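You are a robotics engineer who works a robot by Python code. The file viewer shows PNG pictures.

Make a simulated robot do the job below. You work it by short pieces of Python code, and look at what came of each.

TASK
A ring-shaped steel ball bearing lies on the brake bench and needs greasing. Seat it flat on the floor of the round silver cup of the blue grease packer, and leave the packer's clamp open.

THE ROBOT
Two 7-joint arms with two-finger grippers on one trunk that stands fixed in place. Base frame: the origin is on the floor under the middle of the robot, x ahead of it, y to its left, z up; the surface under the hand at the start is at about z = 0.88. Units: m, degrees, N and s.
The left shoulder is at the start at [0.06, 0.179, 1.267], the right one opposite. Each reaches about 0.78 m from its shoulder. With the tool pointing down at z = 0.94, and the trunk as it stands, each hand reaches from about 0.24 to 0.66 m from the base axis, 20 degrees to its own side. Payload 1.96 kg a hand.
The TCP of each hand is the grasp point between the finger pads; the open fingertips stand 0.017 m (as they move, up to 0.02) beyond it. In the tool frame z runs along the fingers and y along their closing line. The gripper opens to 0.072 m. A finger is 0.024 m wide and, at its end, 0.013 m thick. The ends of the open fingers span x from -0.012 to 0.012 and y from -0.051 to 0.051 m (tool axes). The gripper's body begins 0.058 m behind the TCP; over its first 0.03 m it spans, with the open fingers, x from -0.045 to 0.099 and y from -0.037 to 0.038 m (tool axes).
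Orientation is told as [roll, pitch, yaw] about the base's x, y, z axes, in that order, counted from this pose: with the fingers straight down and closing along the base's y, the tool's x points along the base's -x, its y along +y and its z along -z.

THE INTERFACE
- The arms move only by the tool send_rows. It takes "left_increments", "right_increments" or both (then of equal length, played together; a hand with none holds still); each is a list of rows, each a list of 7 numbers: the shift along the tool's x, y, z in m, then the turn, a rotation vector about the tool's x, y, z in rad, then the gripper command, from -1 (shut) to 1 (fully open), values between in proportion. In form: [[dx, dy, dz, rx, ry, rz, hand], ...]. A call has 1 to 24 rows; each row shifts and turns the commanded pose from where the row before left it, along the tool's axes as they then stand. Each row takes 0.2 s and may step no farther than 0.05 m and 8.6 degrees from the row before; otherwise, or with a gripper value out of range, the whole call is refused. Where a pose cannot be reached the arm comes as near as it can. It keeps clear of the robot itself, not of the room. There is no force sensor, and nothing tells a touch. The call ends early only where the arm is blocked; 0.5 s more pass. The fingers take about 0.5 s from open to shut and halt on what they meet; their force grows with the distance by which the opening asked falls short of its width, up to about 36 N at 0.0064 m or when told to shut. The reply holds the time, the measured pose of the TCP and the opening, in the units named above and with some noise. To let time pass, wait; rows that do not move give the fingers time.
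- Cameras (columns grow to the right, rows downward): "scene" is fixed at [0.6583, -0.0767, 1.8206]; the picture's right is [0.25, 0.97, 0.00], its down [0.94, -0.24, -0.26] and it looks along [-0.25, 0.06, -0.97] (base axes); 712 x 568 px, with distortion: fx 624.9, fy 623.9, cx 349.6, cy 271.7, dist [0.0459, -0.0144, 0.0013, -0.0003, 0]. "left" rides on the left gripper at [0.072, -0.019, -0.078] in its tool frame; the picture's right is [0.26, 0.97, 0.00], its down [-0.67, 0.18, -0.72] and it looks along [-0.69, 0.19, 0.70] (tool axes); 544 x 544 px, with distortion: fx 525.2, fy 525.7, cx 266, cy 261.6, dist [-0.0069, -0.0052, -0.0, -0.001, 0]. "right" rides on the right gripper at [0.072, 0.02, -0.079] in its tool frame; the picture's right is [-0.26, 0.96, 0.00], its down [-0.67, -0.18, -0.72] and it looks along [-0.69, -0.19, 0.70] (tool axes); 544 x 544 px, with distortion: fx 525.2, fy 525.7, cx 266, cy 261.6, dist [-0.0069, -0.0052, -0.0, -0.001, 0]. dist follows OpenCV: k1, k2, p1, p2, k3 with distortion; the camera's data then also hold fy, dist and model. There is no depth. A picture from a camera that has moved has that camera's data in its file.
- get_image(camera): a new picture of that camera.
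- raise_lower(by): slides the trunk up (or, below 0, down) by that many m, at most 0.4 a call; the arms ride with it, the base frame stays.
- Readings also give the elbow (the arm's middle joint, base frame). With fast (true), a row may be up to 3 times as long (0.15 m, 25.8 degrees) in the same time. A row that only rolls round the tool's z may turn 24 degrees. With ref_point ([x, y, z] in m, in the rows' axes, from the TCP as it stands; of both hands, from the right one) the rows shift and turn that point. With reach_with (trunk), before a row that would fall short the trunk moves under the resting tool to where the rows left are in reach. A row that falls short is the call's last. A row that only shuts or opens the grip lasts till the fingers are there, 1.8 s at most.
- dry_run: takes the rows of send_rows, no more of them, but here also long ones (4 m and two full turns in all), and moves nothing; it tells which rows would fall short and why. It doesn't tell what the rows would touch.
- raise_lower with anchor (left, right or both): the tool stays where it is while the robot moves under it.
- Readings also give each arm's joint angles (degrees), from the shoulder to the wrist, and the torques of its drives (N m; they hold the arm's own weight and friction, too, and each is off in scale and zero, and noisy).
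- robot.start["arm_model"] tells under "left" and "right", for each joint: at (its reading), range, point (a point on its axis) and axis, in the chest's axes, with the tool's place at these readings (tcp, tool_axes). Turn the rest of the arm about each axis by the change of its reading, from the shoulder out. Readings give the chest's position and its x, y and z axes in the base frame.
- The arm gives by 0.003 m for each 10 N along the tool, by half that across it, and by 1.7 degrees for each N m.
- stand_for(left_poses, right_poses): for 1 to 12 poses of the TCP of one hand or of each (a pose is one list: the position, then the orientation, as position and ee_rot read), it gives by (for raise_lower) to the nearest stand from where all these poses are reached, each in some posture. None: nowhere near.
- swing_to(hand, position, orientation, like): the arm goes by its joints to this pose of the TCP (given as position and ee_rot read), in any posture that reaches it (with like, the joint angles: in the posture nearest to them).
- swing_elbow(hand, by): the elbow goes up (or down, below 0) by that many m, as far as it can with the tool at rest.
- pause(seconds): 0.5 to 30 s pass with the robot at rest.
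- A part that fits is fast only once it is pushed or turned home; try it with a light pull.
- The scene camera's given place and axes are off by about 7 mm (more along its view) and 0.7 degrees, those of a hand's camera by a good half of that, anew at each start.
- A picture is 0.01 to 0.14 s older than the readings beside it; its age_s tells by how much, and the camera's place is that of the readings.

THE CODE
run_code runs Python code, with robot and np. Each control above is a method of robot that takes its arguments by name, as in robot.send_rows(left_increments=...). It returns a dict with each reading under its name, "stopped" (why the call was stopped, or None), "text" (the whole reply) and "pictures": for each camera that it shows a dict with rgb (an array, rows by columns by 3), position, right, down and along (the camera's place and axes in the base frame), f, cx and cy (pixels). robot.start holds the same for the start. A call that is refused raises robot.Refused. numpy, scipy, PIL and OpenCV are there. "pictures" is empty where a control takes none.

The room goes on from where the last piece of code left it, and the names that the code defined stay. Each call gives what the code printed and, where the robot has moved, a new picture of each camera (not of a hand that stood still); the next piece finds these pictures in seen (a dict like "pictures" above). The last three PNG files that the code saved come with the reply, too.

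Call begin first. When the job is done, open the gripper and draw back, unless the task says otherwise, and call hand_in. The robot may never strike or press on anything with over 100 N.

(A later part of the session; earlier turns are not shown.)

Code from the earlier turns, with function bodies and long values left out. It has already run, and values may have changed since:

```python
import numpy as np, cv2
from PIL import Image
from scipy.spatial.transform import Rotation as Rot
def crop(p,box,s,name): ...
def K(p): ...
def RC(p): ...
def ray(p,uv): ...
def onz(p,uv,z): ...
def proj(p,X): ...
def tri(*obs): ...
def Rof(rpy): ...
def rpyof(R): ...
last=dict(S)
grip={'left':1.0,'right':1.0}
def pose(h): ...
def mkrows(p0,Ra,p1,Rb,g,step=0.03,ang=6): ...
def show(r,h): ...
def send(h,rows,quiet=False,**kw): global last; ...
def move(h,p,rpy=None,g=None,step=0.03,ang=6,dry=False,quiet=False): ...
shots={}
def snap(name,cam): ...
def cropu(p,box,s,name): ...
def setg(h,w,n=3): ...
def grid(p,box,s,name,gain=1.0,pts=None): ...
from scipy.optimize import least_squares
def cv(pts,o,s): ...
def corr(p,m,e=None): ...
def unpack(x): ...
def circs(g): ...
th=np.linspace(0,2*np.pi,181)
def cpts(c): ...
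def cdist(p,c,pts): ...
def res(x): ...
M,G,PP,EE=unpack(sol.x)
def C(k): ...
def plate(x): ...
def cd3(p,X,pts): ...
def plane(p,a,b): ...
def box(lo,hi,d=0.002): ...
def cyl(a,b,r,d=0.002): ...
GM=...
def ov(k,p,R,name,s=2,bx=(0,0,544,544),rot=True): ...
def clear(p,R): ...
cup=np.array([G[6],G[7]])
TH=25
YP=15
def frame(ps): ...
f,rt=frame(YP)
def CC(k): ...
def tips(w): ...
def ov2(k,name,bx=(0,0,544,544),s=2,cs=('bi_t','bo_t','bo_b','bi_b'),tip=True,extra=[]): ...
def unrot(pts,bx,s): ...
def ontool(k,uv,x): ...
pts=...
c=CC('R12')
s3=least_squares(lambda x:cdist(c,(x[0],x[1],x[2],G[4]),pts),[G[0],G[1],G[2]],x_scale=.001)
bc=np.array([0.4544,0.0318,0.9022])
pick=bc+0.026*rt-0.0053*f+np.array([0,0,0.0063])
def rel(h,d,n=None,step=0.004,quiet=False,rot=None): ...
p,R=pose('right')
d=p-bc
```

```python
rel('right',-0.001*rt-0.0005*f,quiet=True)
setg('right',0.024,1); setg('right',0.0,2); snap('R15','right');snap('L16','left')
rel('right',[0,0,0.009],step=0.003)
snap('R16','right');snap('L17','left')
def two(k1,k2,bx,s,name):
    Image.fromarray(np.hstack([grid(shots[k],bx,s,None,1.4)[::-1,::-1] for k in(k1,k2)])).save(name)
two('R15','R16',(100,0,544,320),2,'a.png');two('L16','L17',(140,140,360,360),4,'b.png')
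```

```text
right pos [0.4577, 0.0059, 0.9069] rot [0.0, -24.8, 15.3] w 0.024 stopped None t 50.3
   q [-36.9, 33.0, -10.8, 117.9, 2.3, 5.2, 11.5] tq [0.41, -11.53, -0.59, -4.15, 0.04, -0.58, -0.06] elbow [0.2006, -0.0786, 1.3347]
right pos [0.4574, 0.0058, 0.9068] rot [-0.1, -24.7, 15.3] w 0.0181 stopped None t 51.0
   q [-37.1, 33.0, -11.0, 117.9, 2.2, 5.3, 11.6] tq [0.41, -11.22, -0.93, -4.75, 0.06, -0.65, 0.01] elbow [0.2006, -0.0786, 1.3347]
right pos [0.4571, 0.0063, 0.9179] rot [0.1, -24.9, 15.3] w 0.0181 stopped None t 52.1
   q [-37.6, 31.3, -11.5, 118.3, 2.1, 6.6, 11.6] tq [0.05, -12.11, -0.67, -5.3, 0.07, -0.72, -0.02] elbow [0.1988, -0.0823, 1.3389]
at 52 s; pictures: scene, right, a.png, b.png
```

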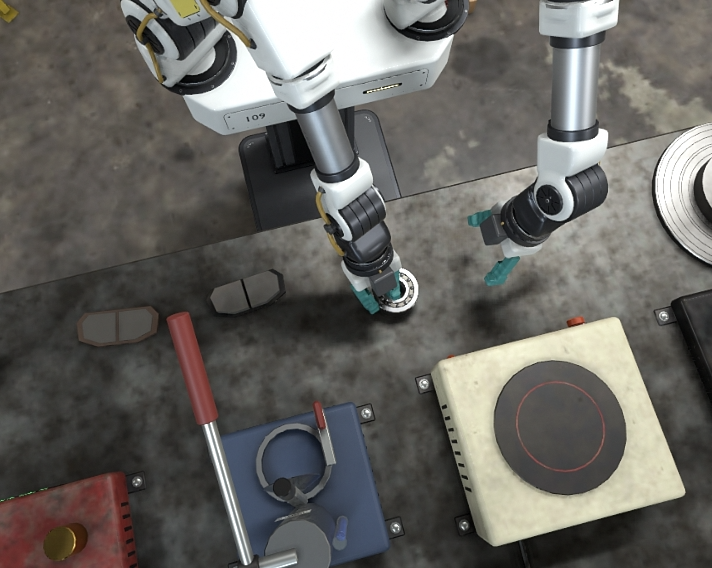

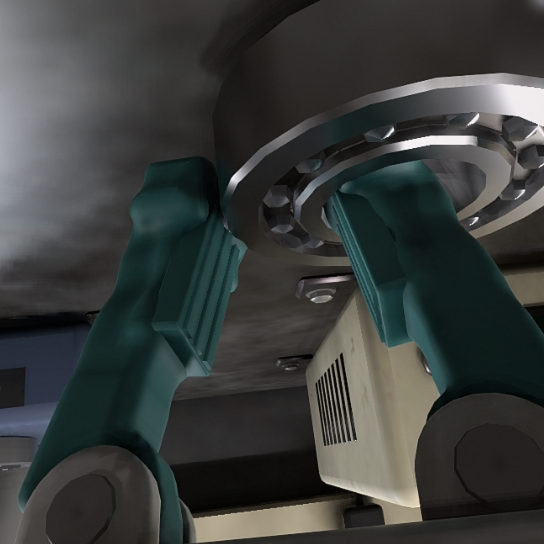

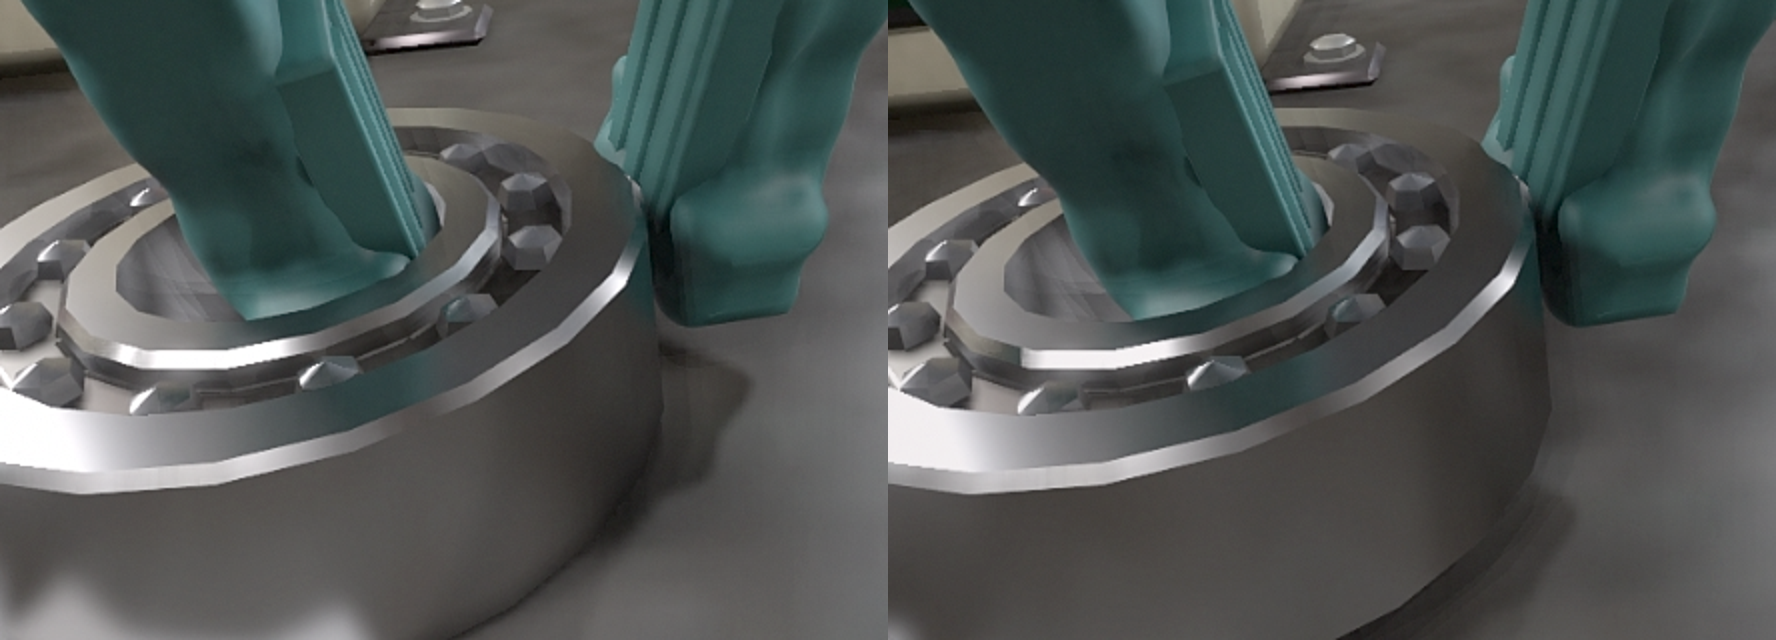

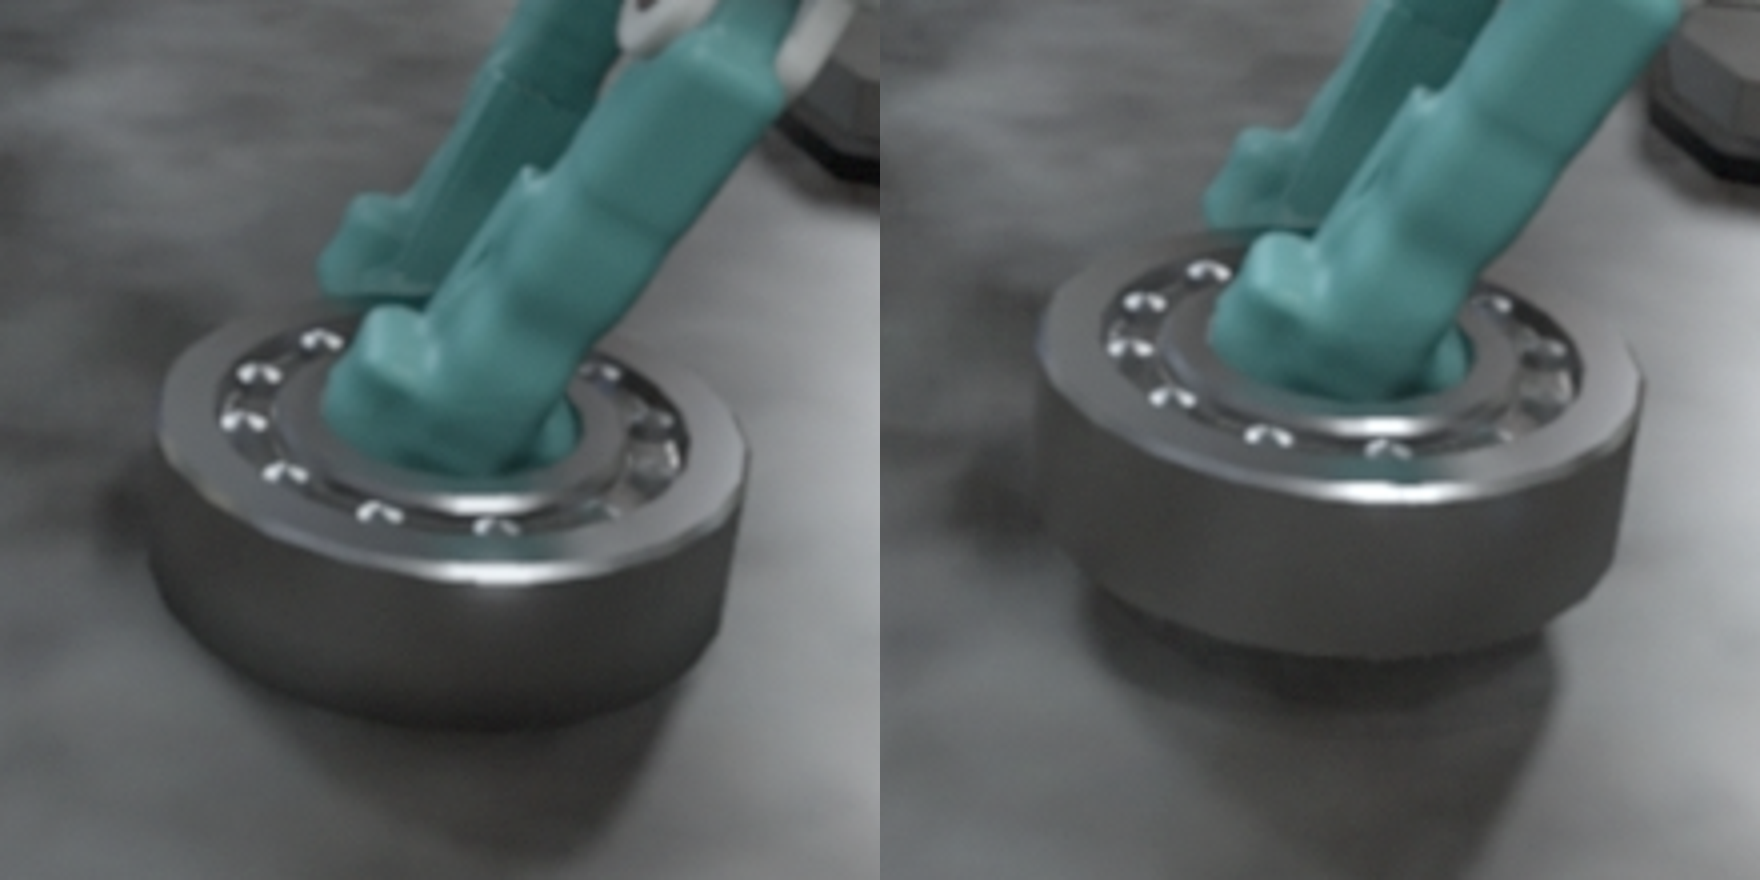

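```python
bxr=(100,0,544,320);bxl=(140,140,360,360)
sh=lambda pts,o:[(u-o,v) for u,v in pts]
ob=[('R16',0.0162,0,unrot(sh([(1003,265),(1015,238),(1050,208),(1010,292),(1060,315),(1130,322),(1200,308),(1260,283),(1305,255),(1332,222),(1327,195)],888),bxr,2)),
('R16',0.0358,-0.001,unrot(sh([(975,493),(1100,483),(1230,448),(1340,405),(1440,350),(1505,295),(1532,245),(1530,195)],888),bxr,2)),
('R16',0.0348,0,unrot(sh([(1300,108),(1350,109),(1420,120),(1475,145)],888),bxr,2)),
('R16',0.0358,-0.0205,unrot(sh([(1535,480),(1490,545),(1400,610),(1340,638)],888),bxr,2))]
obl=[('L17',0.0358,-0.001,unrot(sh([(1040,350),(1070,405),(1170,462),(1320,500),(1460,503),(1570,478),(1630,430),(1643,380),(1600,315),(1100,268),(1200,238)],880),bxl,4)),
('L17',0.0358,-0.0205,unrot(sh([(1150,615),(1300,652),(1450,652),(1550,622),(1610,565)],880),bxl,4))]
def bcirc(x,r,dz):
    Rb=Rot.from_rotvec([x[3],x[4],0]).as_matrix();return x[:3]+np.c_[r*np.cos(th),r*np.sin(th),np.full(len(th),dz)]@Rb.T
def fitb(ob,x0):
    s=least_squares(lambda x:np.concatenate([cd3(CC(k),bcirc(x,r,dz),p) for k,r,dz,p in ob]),x0,x_scale=.001);nn=Rot.from_rotvec([s.x[3],s.x[4],0]).apply([0,0,1])
    print(s.x[:3],'normal',nn,'tilt fwd,right deg',np.degrees(nn@f),np.degrees(nn@rt),'rms',np.std(s.fun));return s.x,nn
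xb,nb=fitb(ob,[.454,.032,.913,0,0]); xl,nl=fitb(obl,[.454,.032,.913,0,0])
p,R=shots['R16']['tcp'],shots['R16']['R']
bT=R.T@(xb[:3]-p); nT=R.T@nb; print('in tool',bT,nT,'world rel',(xb[:3]-p)@f,(xb[:3]-p)@rt,(xb[:3]-p)[2])
# outer finger tip outline in tool frame
for uv in unrot(sh([(1575,326),(1675,312),(1716,215),(1560,215)],888),bxr,2): 
    t=ontool('R16',uv,0.0115);print(t*1000,'below bearing top',(t-bT)@nT*1000,'radial',np.linalg.norm((t-bT)-((t-bT)@nT)*nT)*1000)
```

```text
[0.4528 0.0331 0.914 ] normal [ 0.0133 -0.0103  0.9999] tilt fwd,right deg 0.5801310591349251 0.7686105792139419 rms 1.828079959423246
[0.4542 0.0312 0.9124] normal [0.0066 0.0138 0.9999] tilt fwd,right deg 0.5681399937743966 -0.6640579772382215 rms 0.4056324684765367
in tool [-0.0011  0.0269  0.0048] [-0.4301 -0.0119 -0.9027] world rel 0.0028221011891065 -0.02697250357889411 -0.0038872675272558777
[ 11.5    -11.604   18.0166] below bearing top -16.851798982112005 radial 39.16647811021904
[ 11.5    -23.3326  19.9692] below bearing top -18.474936111101872 radial 50.73390031830517
[ 11.5    -25.0515   4.1725] below bearing top -4.194732738568981 radial 53.33299813517113
[11.5    -8.3537 -1.1314] below bearing top 0.3945455675406961 radial 37.93525624859704
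at 52 s; pictures: none, as the robot has not moved
```

```python
rel('right',[0,0,-0.0092],step=0.002)
setg('right',0.027,2)
rel('right',[0,0,0.0045],step=0.002)
setg('right',0.022,1); setg('right',0.0,2); snap('R17','right');snap('L18','left')
rel('right',[0,0,0.007],step=0.003)
snap('R18','right')
r=robot.pause(seconds=3);last.update(r)
snap('R19','right');snap('L19','left')
two('R17','R19',(100,0,544,320),2,'a.png');two('L18','L19',(140,140,360,360),4,'b.png')
print(np.abs(shots['R18']['rgb'].astype(float)-shots['R19']['rgb'])[0:250,230:].mean())
```

```text
right pos [0.4571, 0.0074, 0.9068] rot [0.1, -24.8, 15.3] w 0.0181 stopped None t 53.5
   q [-37.2, 33.0, -11.0, 117.9, 2.3, 5.3, 11.6] tq [0.03, -11.53, -0.98, -5.14, 0.06, -0.85, 0.03] elbow [0.2055, -0.0767, 1.3344]
right pos [0.4569, 0.0073, 0.9069] rot [0.1, -24.8, 15.3] w 0.0272 stopped None t 54.4
   q [-37.2, 33.0, -11.0, 117.9, 2.3, 5.4, 11.6] tq [0.12, -11.4, -0.71, -4.5, 0.04, -0.52, -0.01] elbow [0.2055, -0.0767, 1.3344]
right pos [0.4569, 0.0059, 0.9126] rot [0.0, -24.8, 15.3] w 0.0272 stopped None t 55.5
   q [-37.3, 32.4, -11.2, 117.9, 2.2, 6.1, 11.6] tq [0.21, -11.37, -0.68, -4.42, 0.03, -0.56, -0.01] elbow [0.201, -0.0783, 1.3355]
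right pos [0.4573, 0.0069, 0.9121] rot [-0.1, -24.5, 15.4] w 0.0218 stopped None t 56.5
   q [-37.4, 32.3, -11.3, 117.9, 2.2, 6.3, 11.6] tq [0.21, -11.3, -0.26, -4.52, -0.01, -0.52, -0.06] elbow [0.2004, -0.081, 1.3341]
right pos [0.4572, 0.0068, 0.9119] rot [-0.1, -24.5, 15.3] w 0.0172 stopped None t 57.3
   q [-37.3, 32.3, -11.2, 118.0, 2.2, 6.3, 11.6] tq [-0.15, -11.41, -0.23, -4.41, -0.02, -0.49, -0.06] elbow [0.2004, -0.081, 1.3341]
right pos [0.4574, 0.0053, 0.9196] rot [-0.3, -24.4, 15.6] w 0.0172 stopped None t 58.4
   q [-37.8, 31.1, -11.8, 118.0, 1.9, 7.6, 11.7] tq [0.35, -12.43, -0.38, -4.88, 0.05, -0.72, 0.0] elbow [0.1946, -0.0785, 1.3397]
2.170488322717622
at 61 s; pictures: scene, a.png, b.png
```

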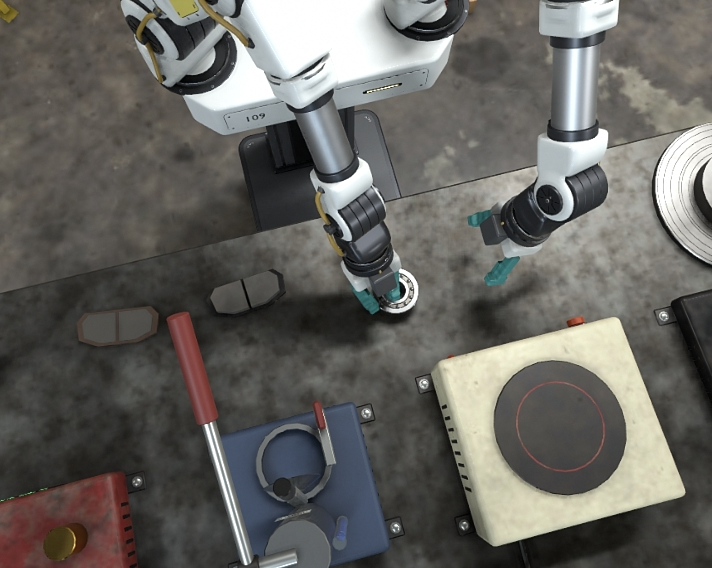

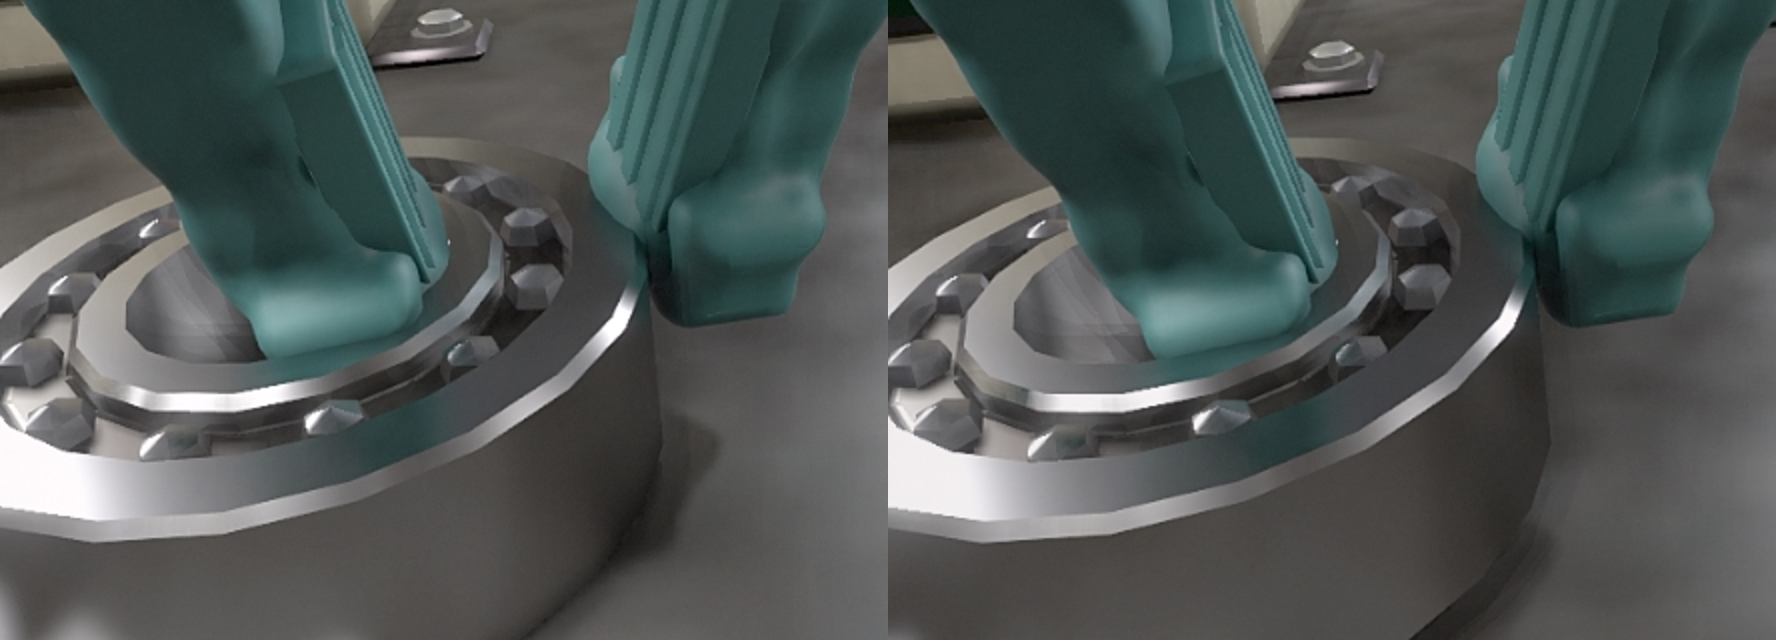

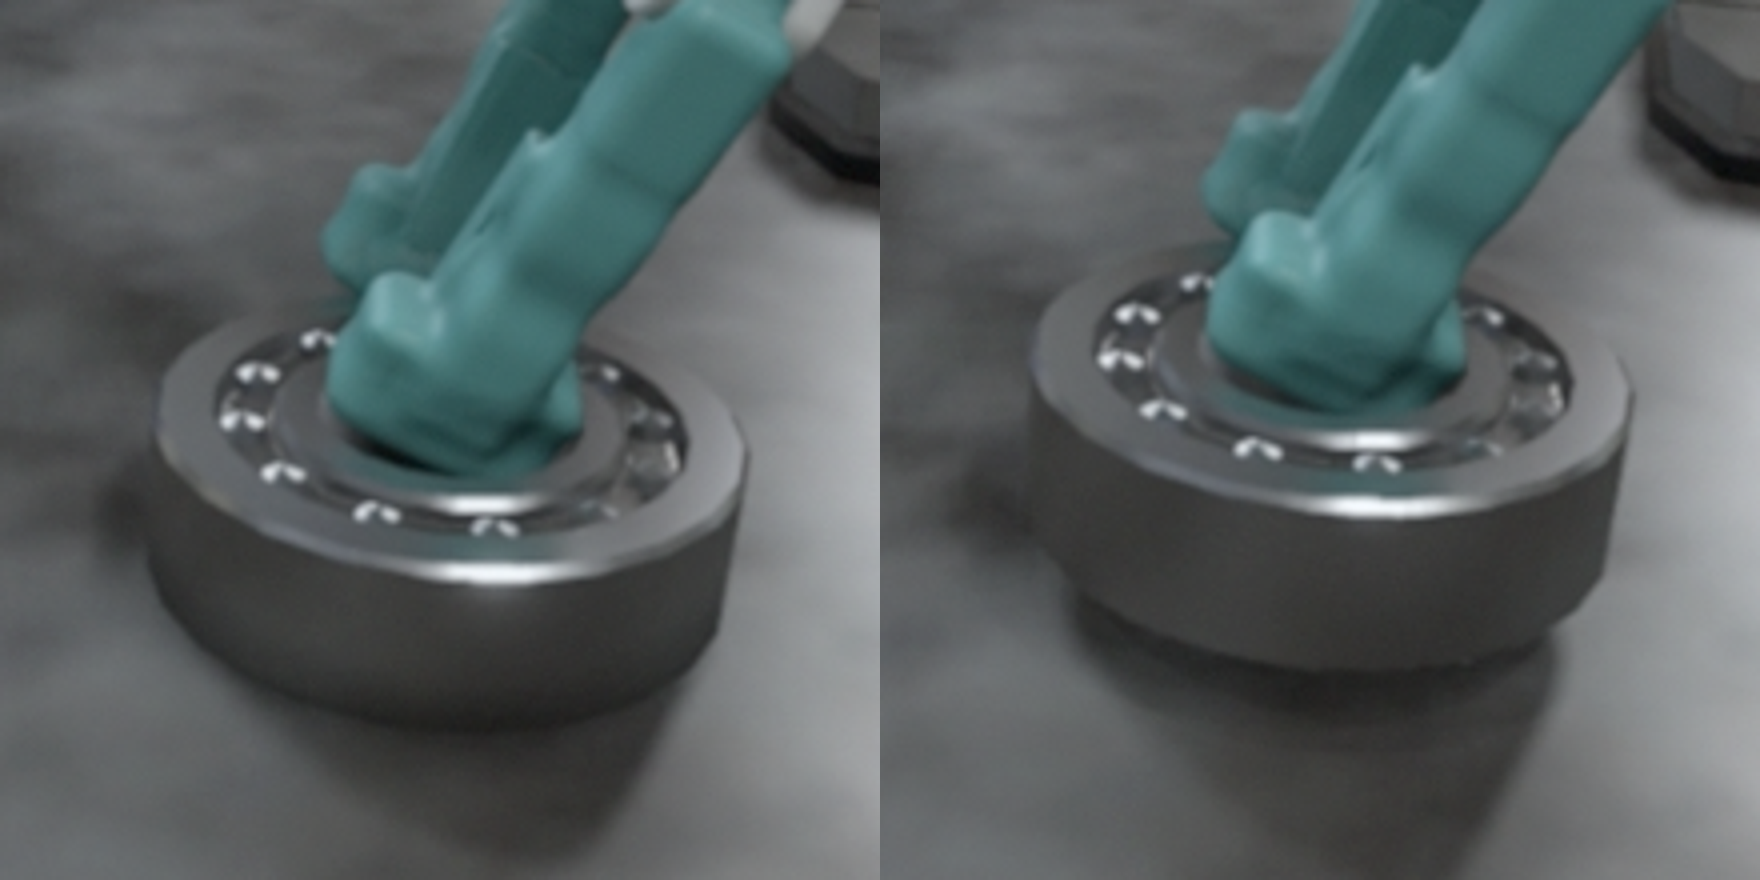

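```python
ob=[('R19',0.0162,0,unrot(sh([(1013,315),(1025,280),(1060,248),(1020,338),(1075,362),(1140,363),(1215,345),(1275,320),(1320,288)],888),bxr,2)),
('R19',0.0358,-0.001,unrot(sh([(985,542),(1110,533),(1240,498),(1350,450),(1448,392),(1508,333),(1533,285)],888),bxr,2)),
('R19',0.0348,0,unrot(sh([(1300,137),(1360,138),(1430,150),(1475,172)],888),bxr,2)),
('R19',0.0358,-0.0205,unrot(sh([(1530,515),(1480,585),(1425,632)],888),bxr,2))]
xb,nb=fitb(ob,[.454,.032,.91,0,0])
p,R=shots['R19']['tcp'],shots['R19']['R']
bT=R.T@(xb[:3]-p); nT=R.T@nb; print('in tool',bT,nT,'world rel',(xb[:3]-p)@f,(xb[:3]-p)@rt,(xb[:3]-p)[2])
print('by heights: top rel tcp',0.9020-shots['R17']['tcp'][2])
tipT=[]
for uv in unrot(sh([(1575,326),(1675,312)],888),bxr,2): 
    t=ontool('R19',uv,0.0115);tipT.append(t);print(t*1000,'below bearing top',(t-bT)@nT*1000)
# refine model: rounded wrist, real camera size, forearm
GM['wrist']=cyl([0,0,-.125],[0,0,-.188],.042)
u=np.random.default_rng(0).normal(size=(4000,3));u/=np.linalg.norm(u,axis=1)[:,None];GM['ball']=(u*.052+[0,0,-.188],u[:300]*.052+[0,0,-.188])
GM['cam']=box([.068,.003,-.098],[.099,.038,-.070])
GM['bear']=cyl(bT,bT-0.0213*nT,.0358)
def place(ps,t,roll,off=(0,0),dz=0):
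    ff,rr=frame(ps);Rr=Rot.from_rotvec(-np.radians(roll)*ff).as_matrix()@Rof([0,-t,ps])
    pp=np.r_[cup+np.array(off),0]-Rr@(bT-0.0213*nT)
    low=min((Rr@q)[2] for q in tipT); pp[2]=G[8]-low+dz
    B=GM['bear'][1]@Rr.T+pp
    return pp,Rr,B[:,2].min()-G[9],(pp+Rr@(bT-0.0213*nT))[2]-G[9]
for ps in(-15,-20):
  for t in(25,27):
    for roll in(0,4):
        pp,Rr,g1,g2=place(ps,t,roll,(-0.001,0));print(ps,t,roll,pp,rpyof(Rr),'edge gap %.1f centre gap %.1f'%(g1*1e3,g2*1e3),clear(pp,Rr))
```

```text
[0.4546 0.0324 0.9125] normal [0.0061 0.0041 1.    ] tilt fwd,right deg 0.39546241727263093 -0.13561673395102963 rms 0.9255642652117704
in tool [-0.001   0.0272  0.0085] [-0.421   0.0023 -0.9071] world rel 0.0043441916808047345 -0.027196781782607465 -0.007318943116491505
by heights: top rel tcp -0.00990000000000002
[ 11.5    -10.7504  15.417 ] below bearing top -11.626159793521865
[ 11.5    -22.2001  17.3478] below bearing top -13.404211649157839
-15 25 0 [ 0.6491 -0.1946  0.9656] [  0. -25. -15.] edge gap 5.6 centre gap 5.7 {'plate': (9, 'front'), 'arm': (18, 'front'), 'tab': (22, 'body'), 'bar': (25, 'bear'), 'post': (26, 'bear'), 'lever': (14, 'ball'), 'base': (6, 'bear')}
-15 25 4 [ 0.6496 -0.1926  0.964 ] [ -4.412  -24.9349 -13.1369] edge gap -0.3 centre gap 2.3 {'plate': (8, 'front'), 'arm': (14, 'front'), 'tab': (16, 'body'), 'bar': (21, 'body'), 'post': (26, 'bear'), 'lever': (23, 'ball'), 'base': (0, 'bear')}
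-15 27 0 [ 0.6481 -0.1943  0.9657] [  0. -27. -15.] edge gap 4.7 centre gap 6.0 {'plate': (13, 'front'), 'arm': (21, 'front'), 'tab': (21, 'body'), 'bar': (25, 'bear'), 'post': (26, 'bear'), 'lever': (20, 'ball'), 'base': (5, 'bear')}
-15 27 4 [ 0.6486 -0.1923  0.9641] [ -4.4874 -26.9289 -12.9644] edge gap -0.3 centre gap 2.6 {'plate': (11, 'front'), 'arm': (18, 'front'), 'tab': (15, 'body'), 'bar': (19, 'body'), 'post': (25, 'body'), 'lever': (28, 'ball'), 'base': (0, 'bear')}
-20 25 0 [ 0.6469 -0.1935  0.9656] [  0. -25. -20.] edge gap 5.6 centre gap 5.7 {'plate': (11, 'front'), 'arm': (19, 'front'), 'tab': (18, 'body'), 'bar': (25, 'body'), 'post': (26, 'bear'), 'lever': (19, 'ball'), 'base': (6, 'bear')}
-20 25 4 [ 0.6476 -0.1915  0.964 ] [ -4.412  -24.9349 -18.1369] edge gap -0.3 centre gap 2.3 {'plate': (9, 'front'), 'arm': (15, 'front'), 'tab': (12, 'body'), 'bar': (18, 'body'), 'post': (24, 'body'), 'lever': (27, 'ball'), 'base': (0, 'bear')}
-20 27 0 [ 0.646  -0.1931  0.9657] [  0. -27. -20.] edge gap 4.7 centre gap 6.0 {'plate': (14, 'front'), 'arm': (22, 'front'), 'tab': (17, 'body'), 'bar': (23, 'body'), 'post': (26, 'bear'), 'lever': (24, 'ball'), 'base': (5, 'bear')}
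-20 27 4 [ 0.6467 -0.1912  0.9641] [ -4.4874 -26.9289 -17.9644] edge gap -0.3 centre gap 2.6 {'plate': (12, 'front'), 'arm': (18, 'front'), 'tab': (11, 'body'), 'bar': (17, 'body'), 'post': (23, 'body'), 'lever': (33, 'ball'), 'base': (0, 'bear')}
at 61 s; pictures: none, as the robot has not moved
```

```python
move('left',[0.46,0.19,1.07],[0,-35,-70])
rel('right',[0,0,0.03],step=0.008)
r=robot.raise_lower(by=-0.07,anchor='right'); last.update(r); print(r['text'])
move('right',[0.52,-0.17,0.965],[0,-27,-12],dry=True)
move('right',[0.52,-0.17,0.965],[0,-27,-12],step=0.015,ang=3); snap('R20','right')
print(np.abs(shots['R20']['rgb'].astype(float)-shots['R19']['rgb'])[0:250,230:].mean())
```

```text
left pos [0.4598, 0.1914, 1.0689] rot [-0.3, -35.2, -69.8] w 0.0722 stopped None t 63.7
   q [52.2, 18.4, 39.4, 110.4, 28.9, 55.4, -101.2] tq [0.52, -8.32, 2.25, -5.37, 0.64, 0.12, 0.05] elbow [0.1439, 0.2536, 1.3713]
right pos [0.4567, 0.0063, 0.9506] rot [0.2, -24.6, 15.2] w 0.0161 stopped None t 64.9
   q [-38.5, 25.6, -12.7, 118.7, 1.3, 12.0, 11.7] tq [0.11, -10.1, -0.67, -5.24, -0.02, -0.51, 0.0] elbow [0.182, -0.091, 1.3482]
clock: 66.6
left_position: [0.4589, 0.1902, 0.9994]
left_ee_rot: [-0.3, -35.2, -69.8]
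left_grip_width: 0.0722
left_joint angles: [52.9, 18.9, 40.4, 110.4, 28.3, 55.0, -101.0]
left_joint torques: [0.03, -7.66, 2.17, -5.42, 0.54, 0.04, 0.05]
left_elbow: [0.1485, 0.2536, 1.3023]
right_position: [0.4582, 0.0063, 0.9499]
right_ee_rot: [0.2, -24.6, 15.2]
right_grip_width: 0.0001
right_joint angles: [-44.5, 16.1, -19.3, 117.1, 1.4, 23.4, 10.6]
right_joint torques: [0.4, -9.12, -0.29, -5.38, 0.02, -0.59, -0.02]
right_elbow: [0.1445, -0.1118, 1.3042]
trunk travel left (down, up): [-0.598, 0.392]
chest position: [0.0009, 0.0015, 1.0561]
chest axes: [[1.0, 0.0, -0.0016], [0.0, 1.0, -0.0008], [0.0016, 0.0008, 1.0]]
every row is in reach
right pos [0.5196, -0.1709, 0.9645] rot [-0.2, -27.1, -11.8] w 0.0001 stopped None t 69.7
   q [-29.7, 18.5, -28.9, 112.8, 3.8, 24.6, 12.9] tq [-0.47, -9.21, -0.86, -6.2, -0.07, -0.51, 0.01] elbow [0.1685, -0.1358, 1.3034]
37.90047558386412
at 70 s; pictures: scene, right, left
```

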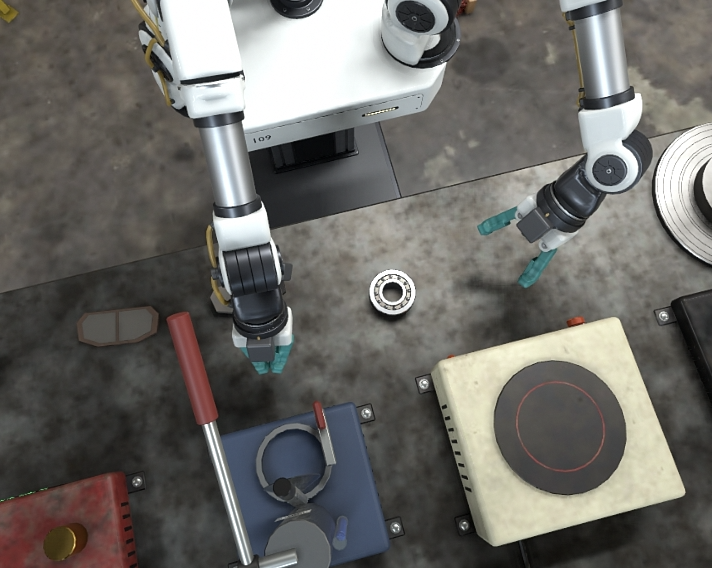

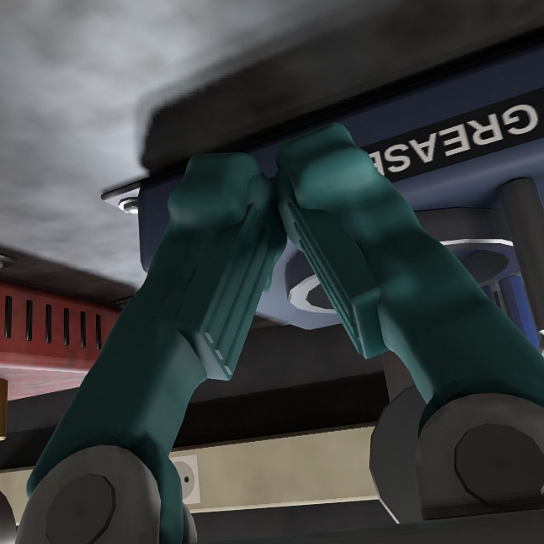

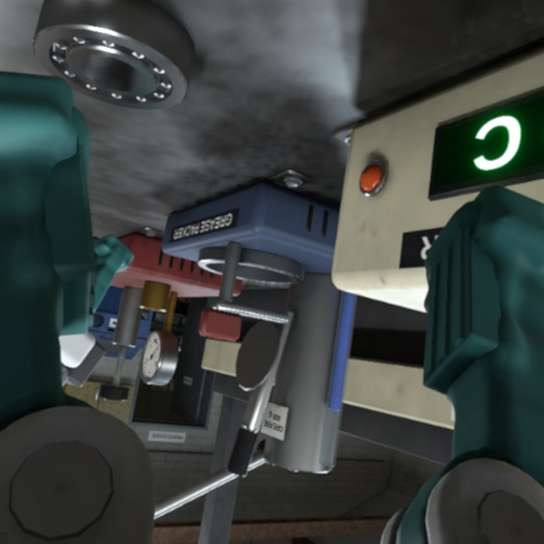

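```python
snap('S2','scene')
def bcen(k):
    g=shots[k]['rgb'].astype(float).mean(2)[262:322,362:426]; m=(g>190).astype(np.uint8)
    cs,_=cv2.findContours(m,cv2.RETR_EXTERNAL,cv2.CHAIN_APPROX_NONE);c=max(cs,key=cv2.contourArea);e=cv2.fitEllipse(cv2.convexHull(c));return (e[0][0]+362,e[0][1]+262),e[1]
print(bcen('S0'),bcen('S2'))
b0=onz(CC('S0'),bcen('S0')[0],.902);b2=onz(CC('S2'),bcen('S2')[0],.902);print(b0,b2)
bc=np.array([0.4544,0.0318,0.9022])+(b2-b0);print(bc)
TH=22
grip['right']=0.030/0.036-1
move('right',[0.48,-0.08,0.965],[0,-25,5],quiet=True)
pick=bc+0.0265*rt-0.0042*f+np.array([0,0,0.0033])
move('right',pick+[0,0,0.05],[0,-TH,YP],quiet=True)
move('right',pick+[0,0,0.030],[0,-TH,YP],step=0.008)
move('left',[0.45,0.17,0.955],[0,-28,-88],dry=True)
snap('R21','right')
Gs=G.copy();Gs[:2]=bc[:2]
ov2('R21','a.png',(60,0,544,300),3,tip=False,cs=(),extra=[cpts((bc[0],bc[1],bc[2],.0162)),cpts((bc[0],bc[1],bc[2],.0356))])
```

```text
((393.5122604370117, 289.20422744750977), (43.724788665771484, 45.55485916137695)) ((392.04199409484863, 291.3748016357422), (44.41693115234375, 45.647186279296875))
[0.4536 0.0315 0.902 ] [0.4563 0.0284 0.902 ]
[0.4571 0.0287 0.9022]
right pos [0.4606, 0.002, 0.9356] rot [0.2, -22.1, 15.0] w 0.0301 stopped None t 73.3
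   q [-40.4, 18.8, -15.9, 115.4, 2.2, 24.7, 9.5] tq [-0.09, -9.76, -0.01, -6.19, -0.01, -0.5, 0.05] elbow [0.1529, -0.1107, 1.3011]
every row is in reach
at 73 s; pictures: scene, right, a.png
```

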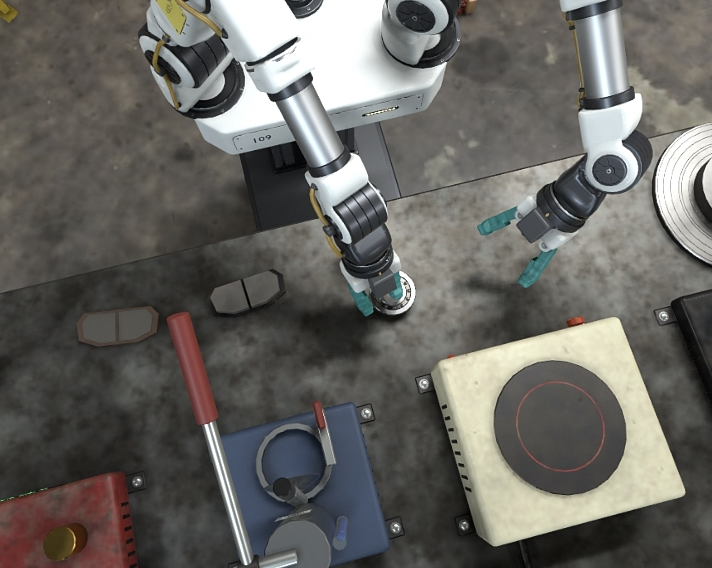

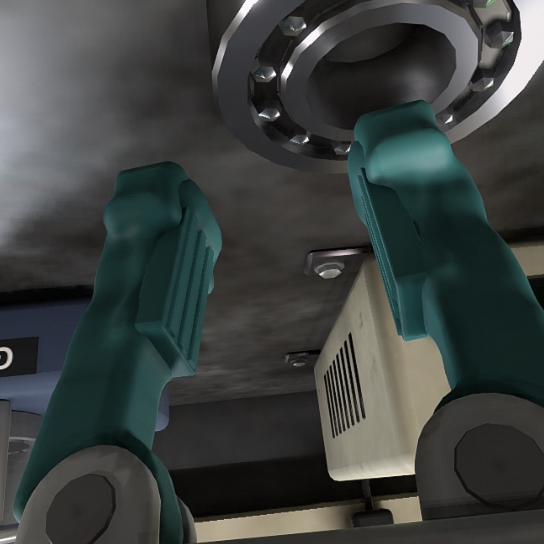

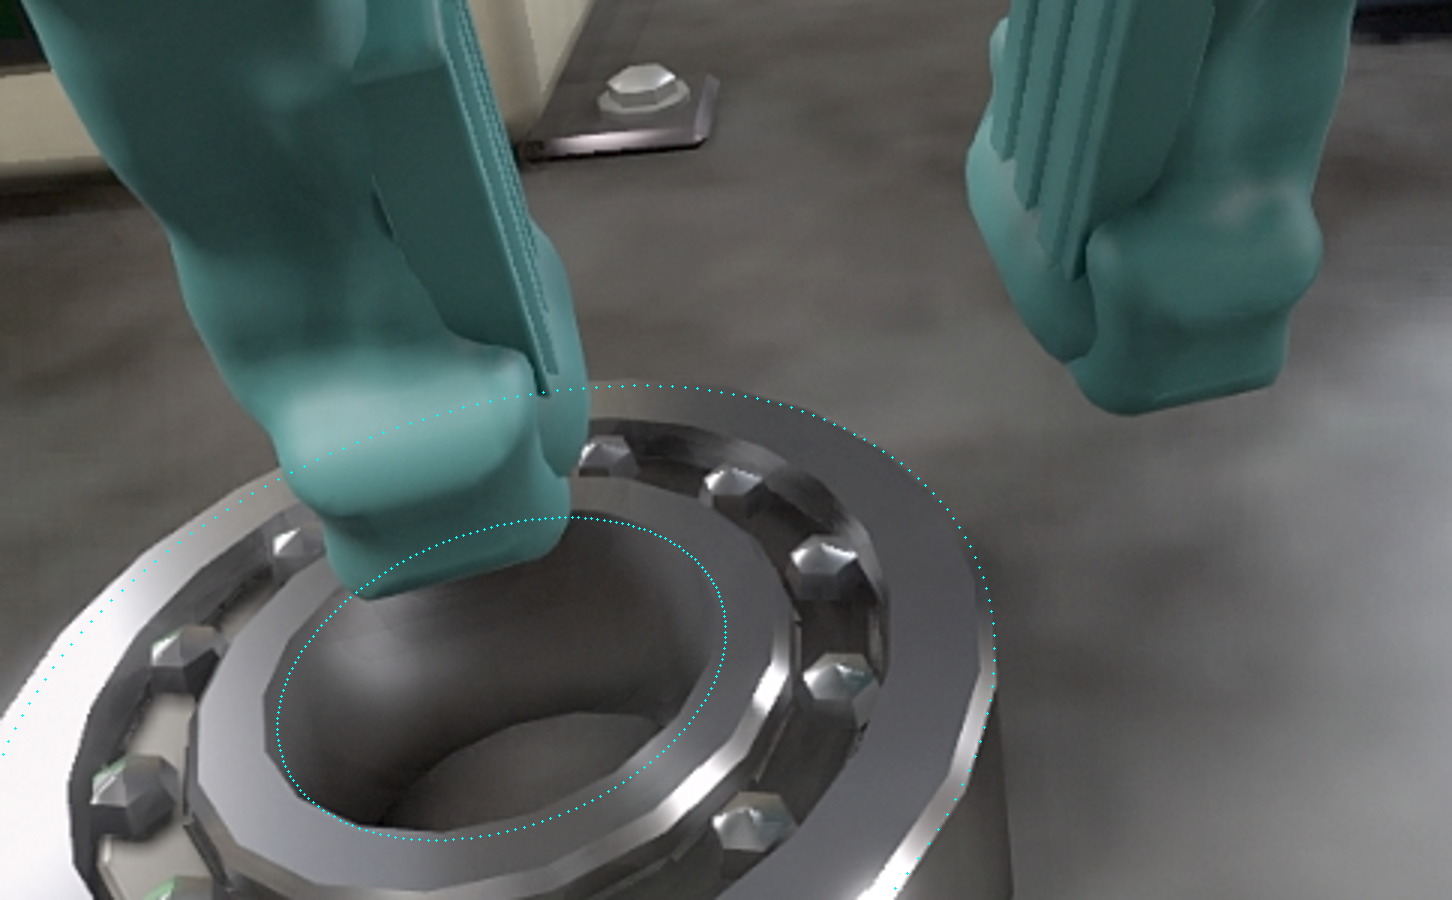

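```python
move('left',[0.45,0.17,0.955],[0,-28,-88])
move('right',pick+[0,0,0.014]-0.0005*rt,[0,-TH,YP],step=0.005)
p,R=pose('right');d=p-bc;print('tcp rel bore fwd,right,up',d@f,d@rt,d[2])
move('right',pick-0.0005*rt,[0,-TH,YP],step=0.003)
snap('R22','right');snap('L20','left')
p,R=pose('right');d=p-bc;print('tcp rel bore fwd,right,up',d@f,d@rt,d[2])
ov2('R22','a.png',(60,0,544,300),3,tip=False,cs=(),extra=[cpts((bc[0],bc[1],bc[2],.0356))]); cropu(shots['L20'],(100,60,400,360),3,'b.png')
```

```text
left pos [0.4481, 0.1679, 0.955] rot [-0.1, -27.8, -87.9] w 0.0722 stopped None t 74.6
   q [44.8, 25.8, 39.2, 108.7, 14.3, 54.8, -104.9] tq [-0.03, -9.55, 2.51, -4.88, 0.44, 0.01, 0.13] elbow [0.1762, 0.2626, 1.2882]
right pos [0.4601, 0.0022, 0.9193] rot [0.1, -22.1, 14.9] w 0.0301 stopped None t 75.8
   q [-39.8, 20.9, -15.3, 115.9, 3.0, 22.1, 9.1] tq [-0.31, -10.97, -0.47, -5.54, 0.0, -0.55, 0.01] elbow [0.1646, -0.1058, 1.2964]
tcp rel bore fwd,right,up -0.003995097299302658 0.026378279455744984 0.017100000000000004
right pos [0.4589, 0.0024, 0.9066] rot [-0.3, -21.6, 15.1] w 0.0301 stopped None t 77.1
   q [-39.8, 22.9, -15.1, 116.1, 3.0, 20.5, 9.3] tq [0.06, -11.01, -0.75, -5.17, -0.03, -0.51, -0.02] elbow [0.1682, -0.0989, 1.293]
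tcp rel bore fwd,right,up -0.005102444481829069 0.02587451143636414 0.0043999999999999595
at 77 s; pictures: scene, right, left, a.png, b.png
```

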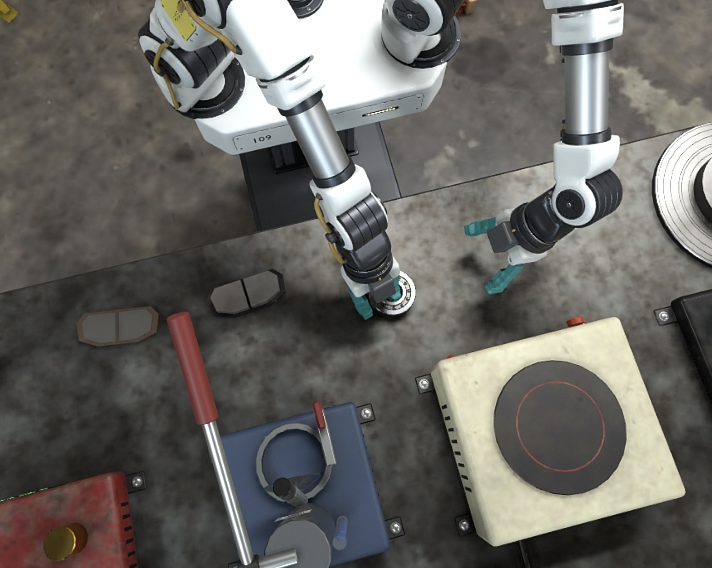

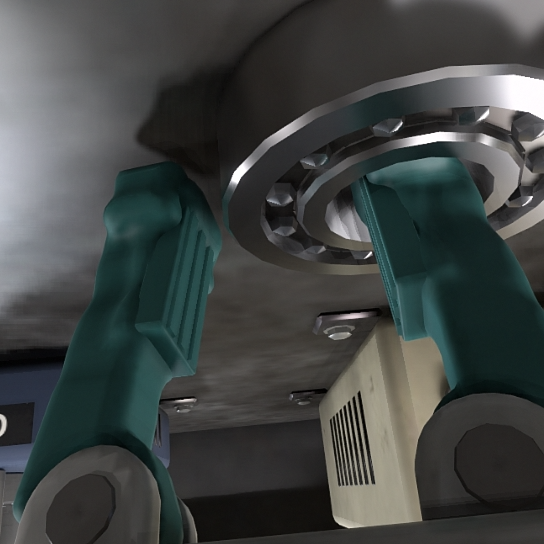

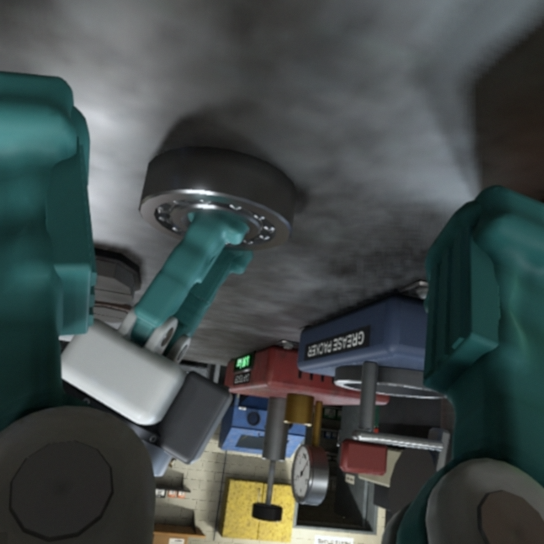

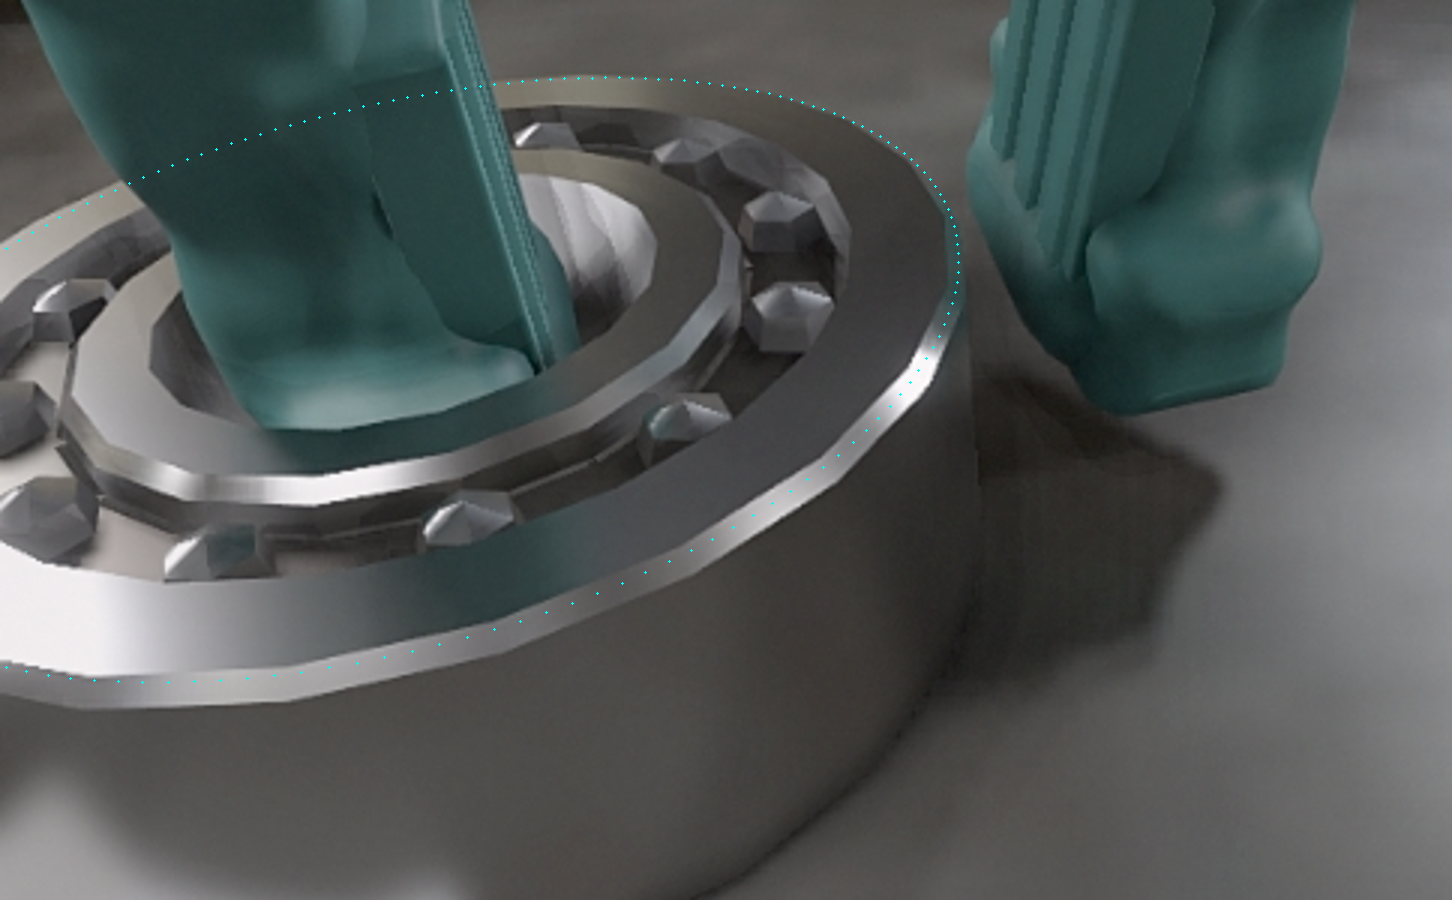

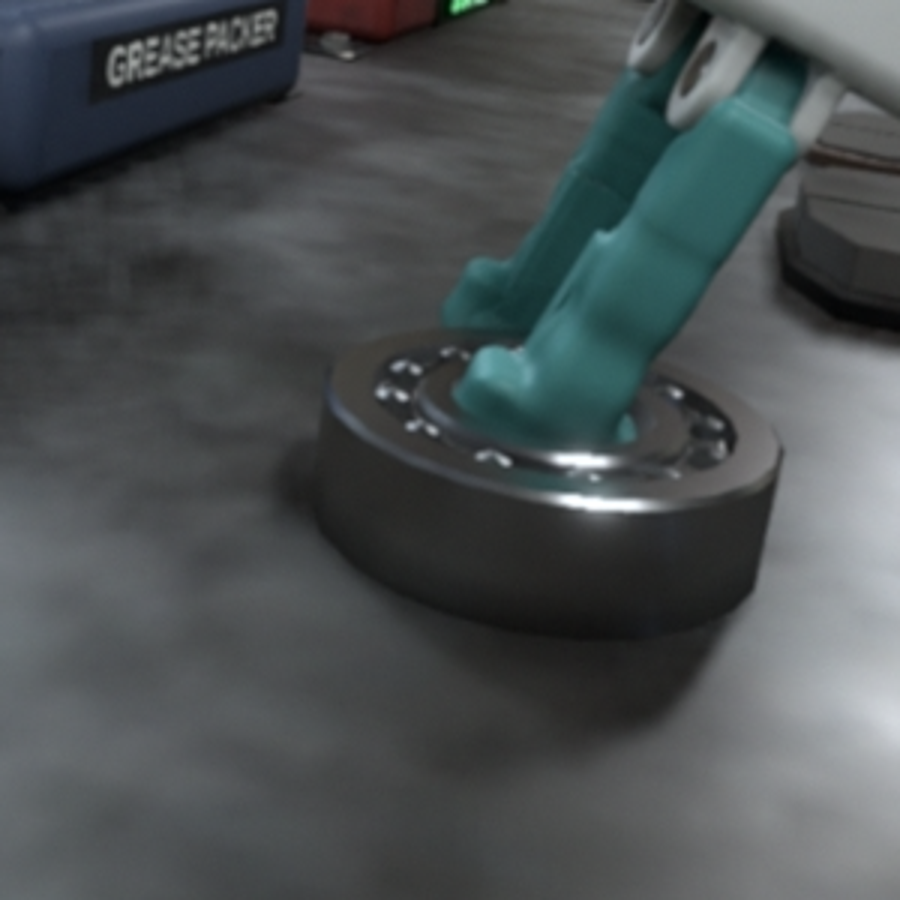

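```python
rel('right',[0,0,-0.0015]); zpick=[]
setg('right',0.023,1); setg('right',0.0,2)
for i in range(3): snap('R23','right'); zpick.append(pose('right')[0][2])
print('zpick',zpick); Rpick=pose('right')[1]
rel('right',[0,0,0.006],step=0.002); snap('R24','right')
for i in range(2):
    for d in([0,0,0.012],[0,-0.03,0],[0,0.03,0],[0,0,-0.012]):
        r=rel('right',d,step=0.012,quiet=True);print(r['right_grip_width'],r['right_joint torques'][5])
        if abs(r['right_grip_width']-shots['R24'].setdefault('w',r['right_grip_width']))>0.0005: break
snap('R25','right');snap('L21','left')
two('R24','R25',(100,0,544,320),2,'a.png');cropu(shots['L21'],(100,60,400,360),3,'b.png')
```

```text
right pos [0.4606, 0.0029, 0.9047] rot [-0.3, -21.6, 15.1] w 0.0301 stopped None t 77.7
   q [-39.7, 23.2, -15.0, 115.9, 3.1, 20.3, 9.2] tq [0.31, -10.25, -0.13, -5.3, 0.06, -0.54, -0.04] elbow [0.172, -0.0981, 1.2887]
right pos [0.4604, 0.0028, 0.9048] rot [-0.3, -21.6, 15.1] w 0.0228 stopped None t 78.5
   q [-39.7, 23.1, -15.0, 116.0, 3.1, 20.4, 9.2] tq [-0.06, -9.79, -0.63, -5.61, -0.02, -0.44, 0.04] elbow [0.172, -0.0981, 1.2887]
right pos [0.4601, 0.0026, 0.9048] rot [-0.1, -21.7, 15.0] w 0.0188 stopped None t 79.5
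   q [-39.0, 23.0, -14.5, 116.2, 3.6, 20.1, 8.6] tq [0.14, -10.57, -0.26, -5.57, 0.09, -0.59, 0.02] elbow [0.1689, -0.1031, 1.2908]
zpick [np.float64(0.9048), np.float64(0.9048), np.float64(0.9048)]
right pos [0.4601, 0.0026, 0.9101] rot [-0.1, -21.8, 15.0] w 0.0187 stopped None t 81.0
   q [-39.5, 22.2, -14.9, 116.0, 3.1, 21.0, 9.1] tq [0.05, -12.02, -0.55, -6.12, 0.02, -0.72, 0.03] elbow [0.1721, -0.1003, 1.2925]
0.0187 -0.63
0.0187 -0.63
0.0187 -0.69
0.0187 -0.66
0.0187 -0.67
0.0187 -0.65
0.0187 -0.63
0.0187 -0.66
at 89 s; pictures: scene, right, a.png, b.png
```

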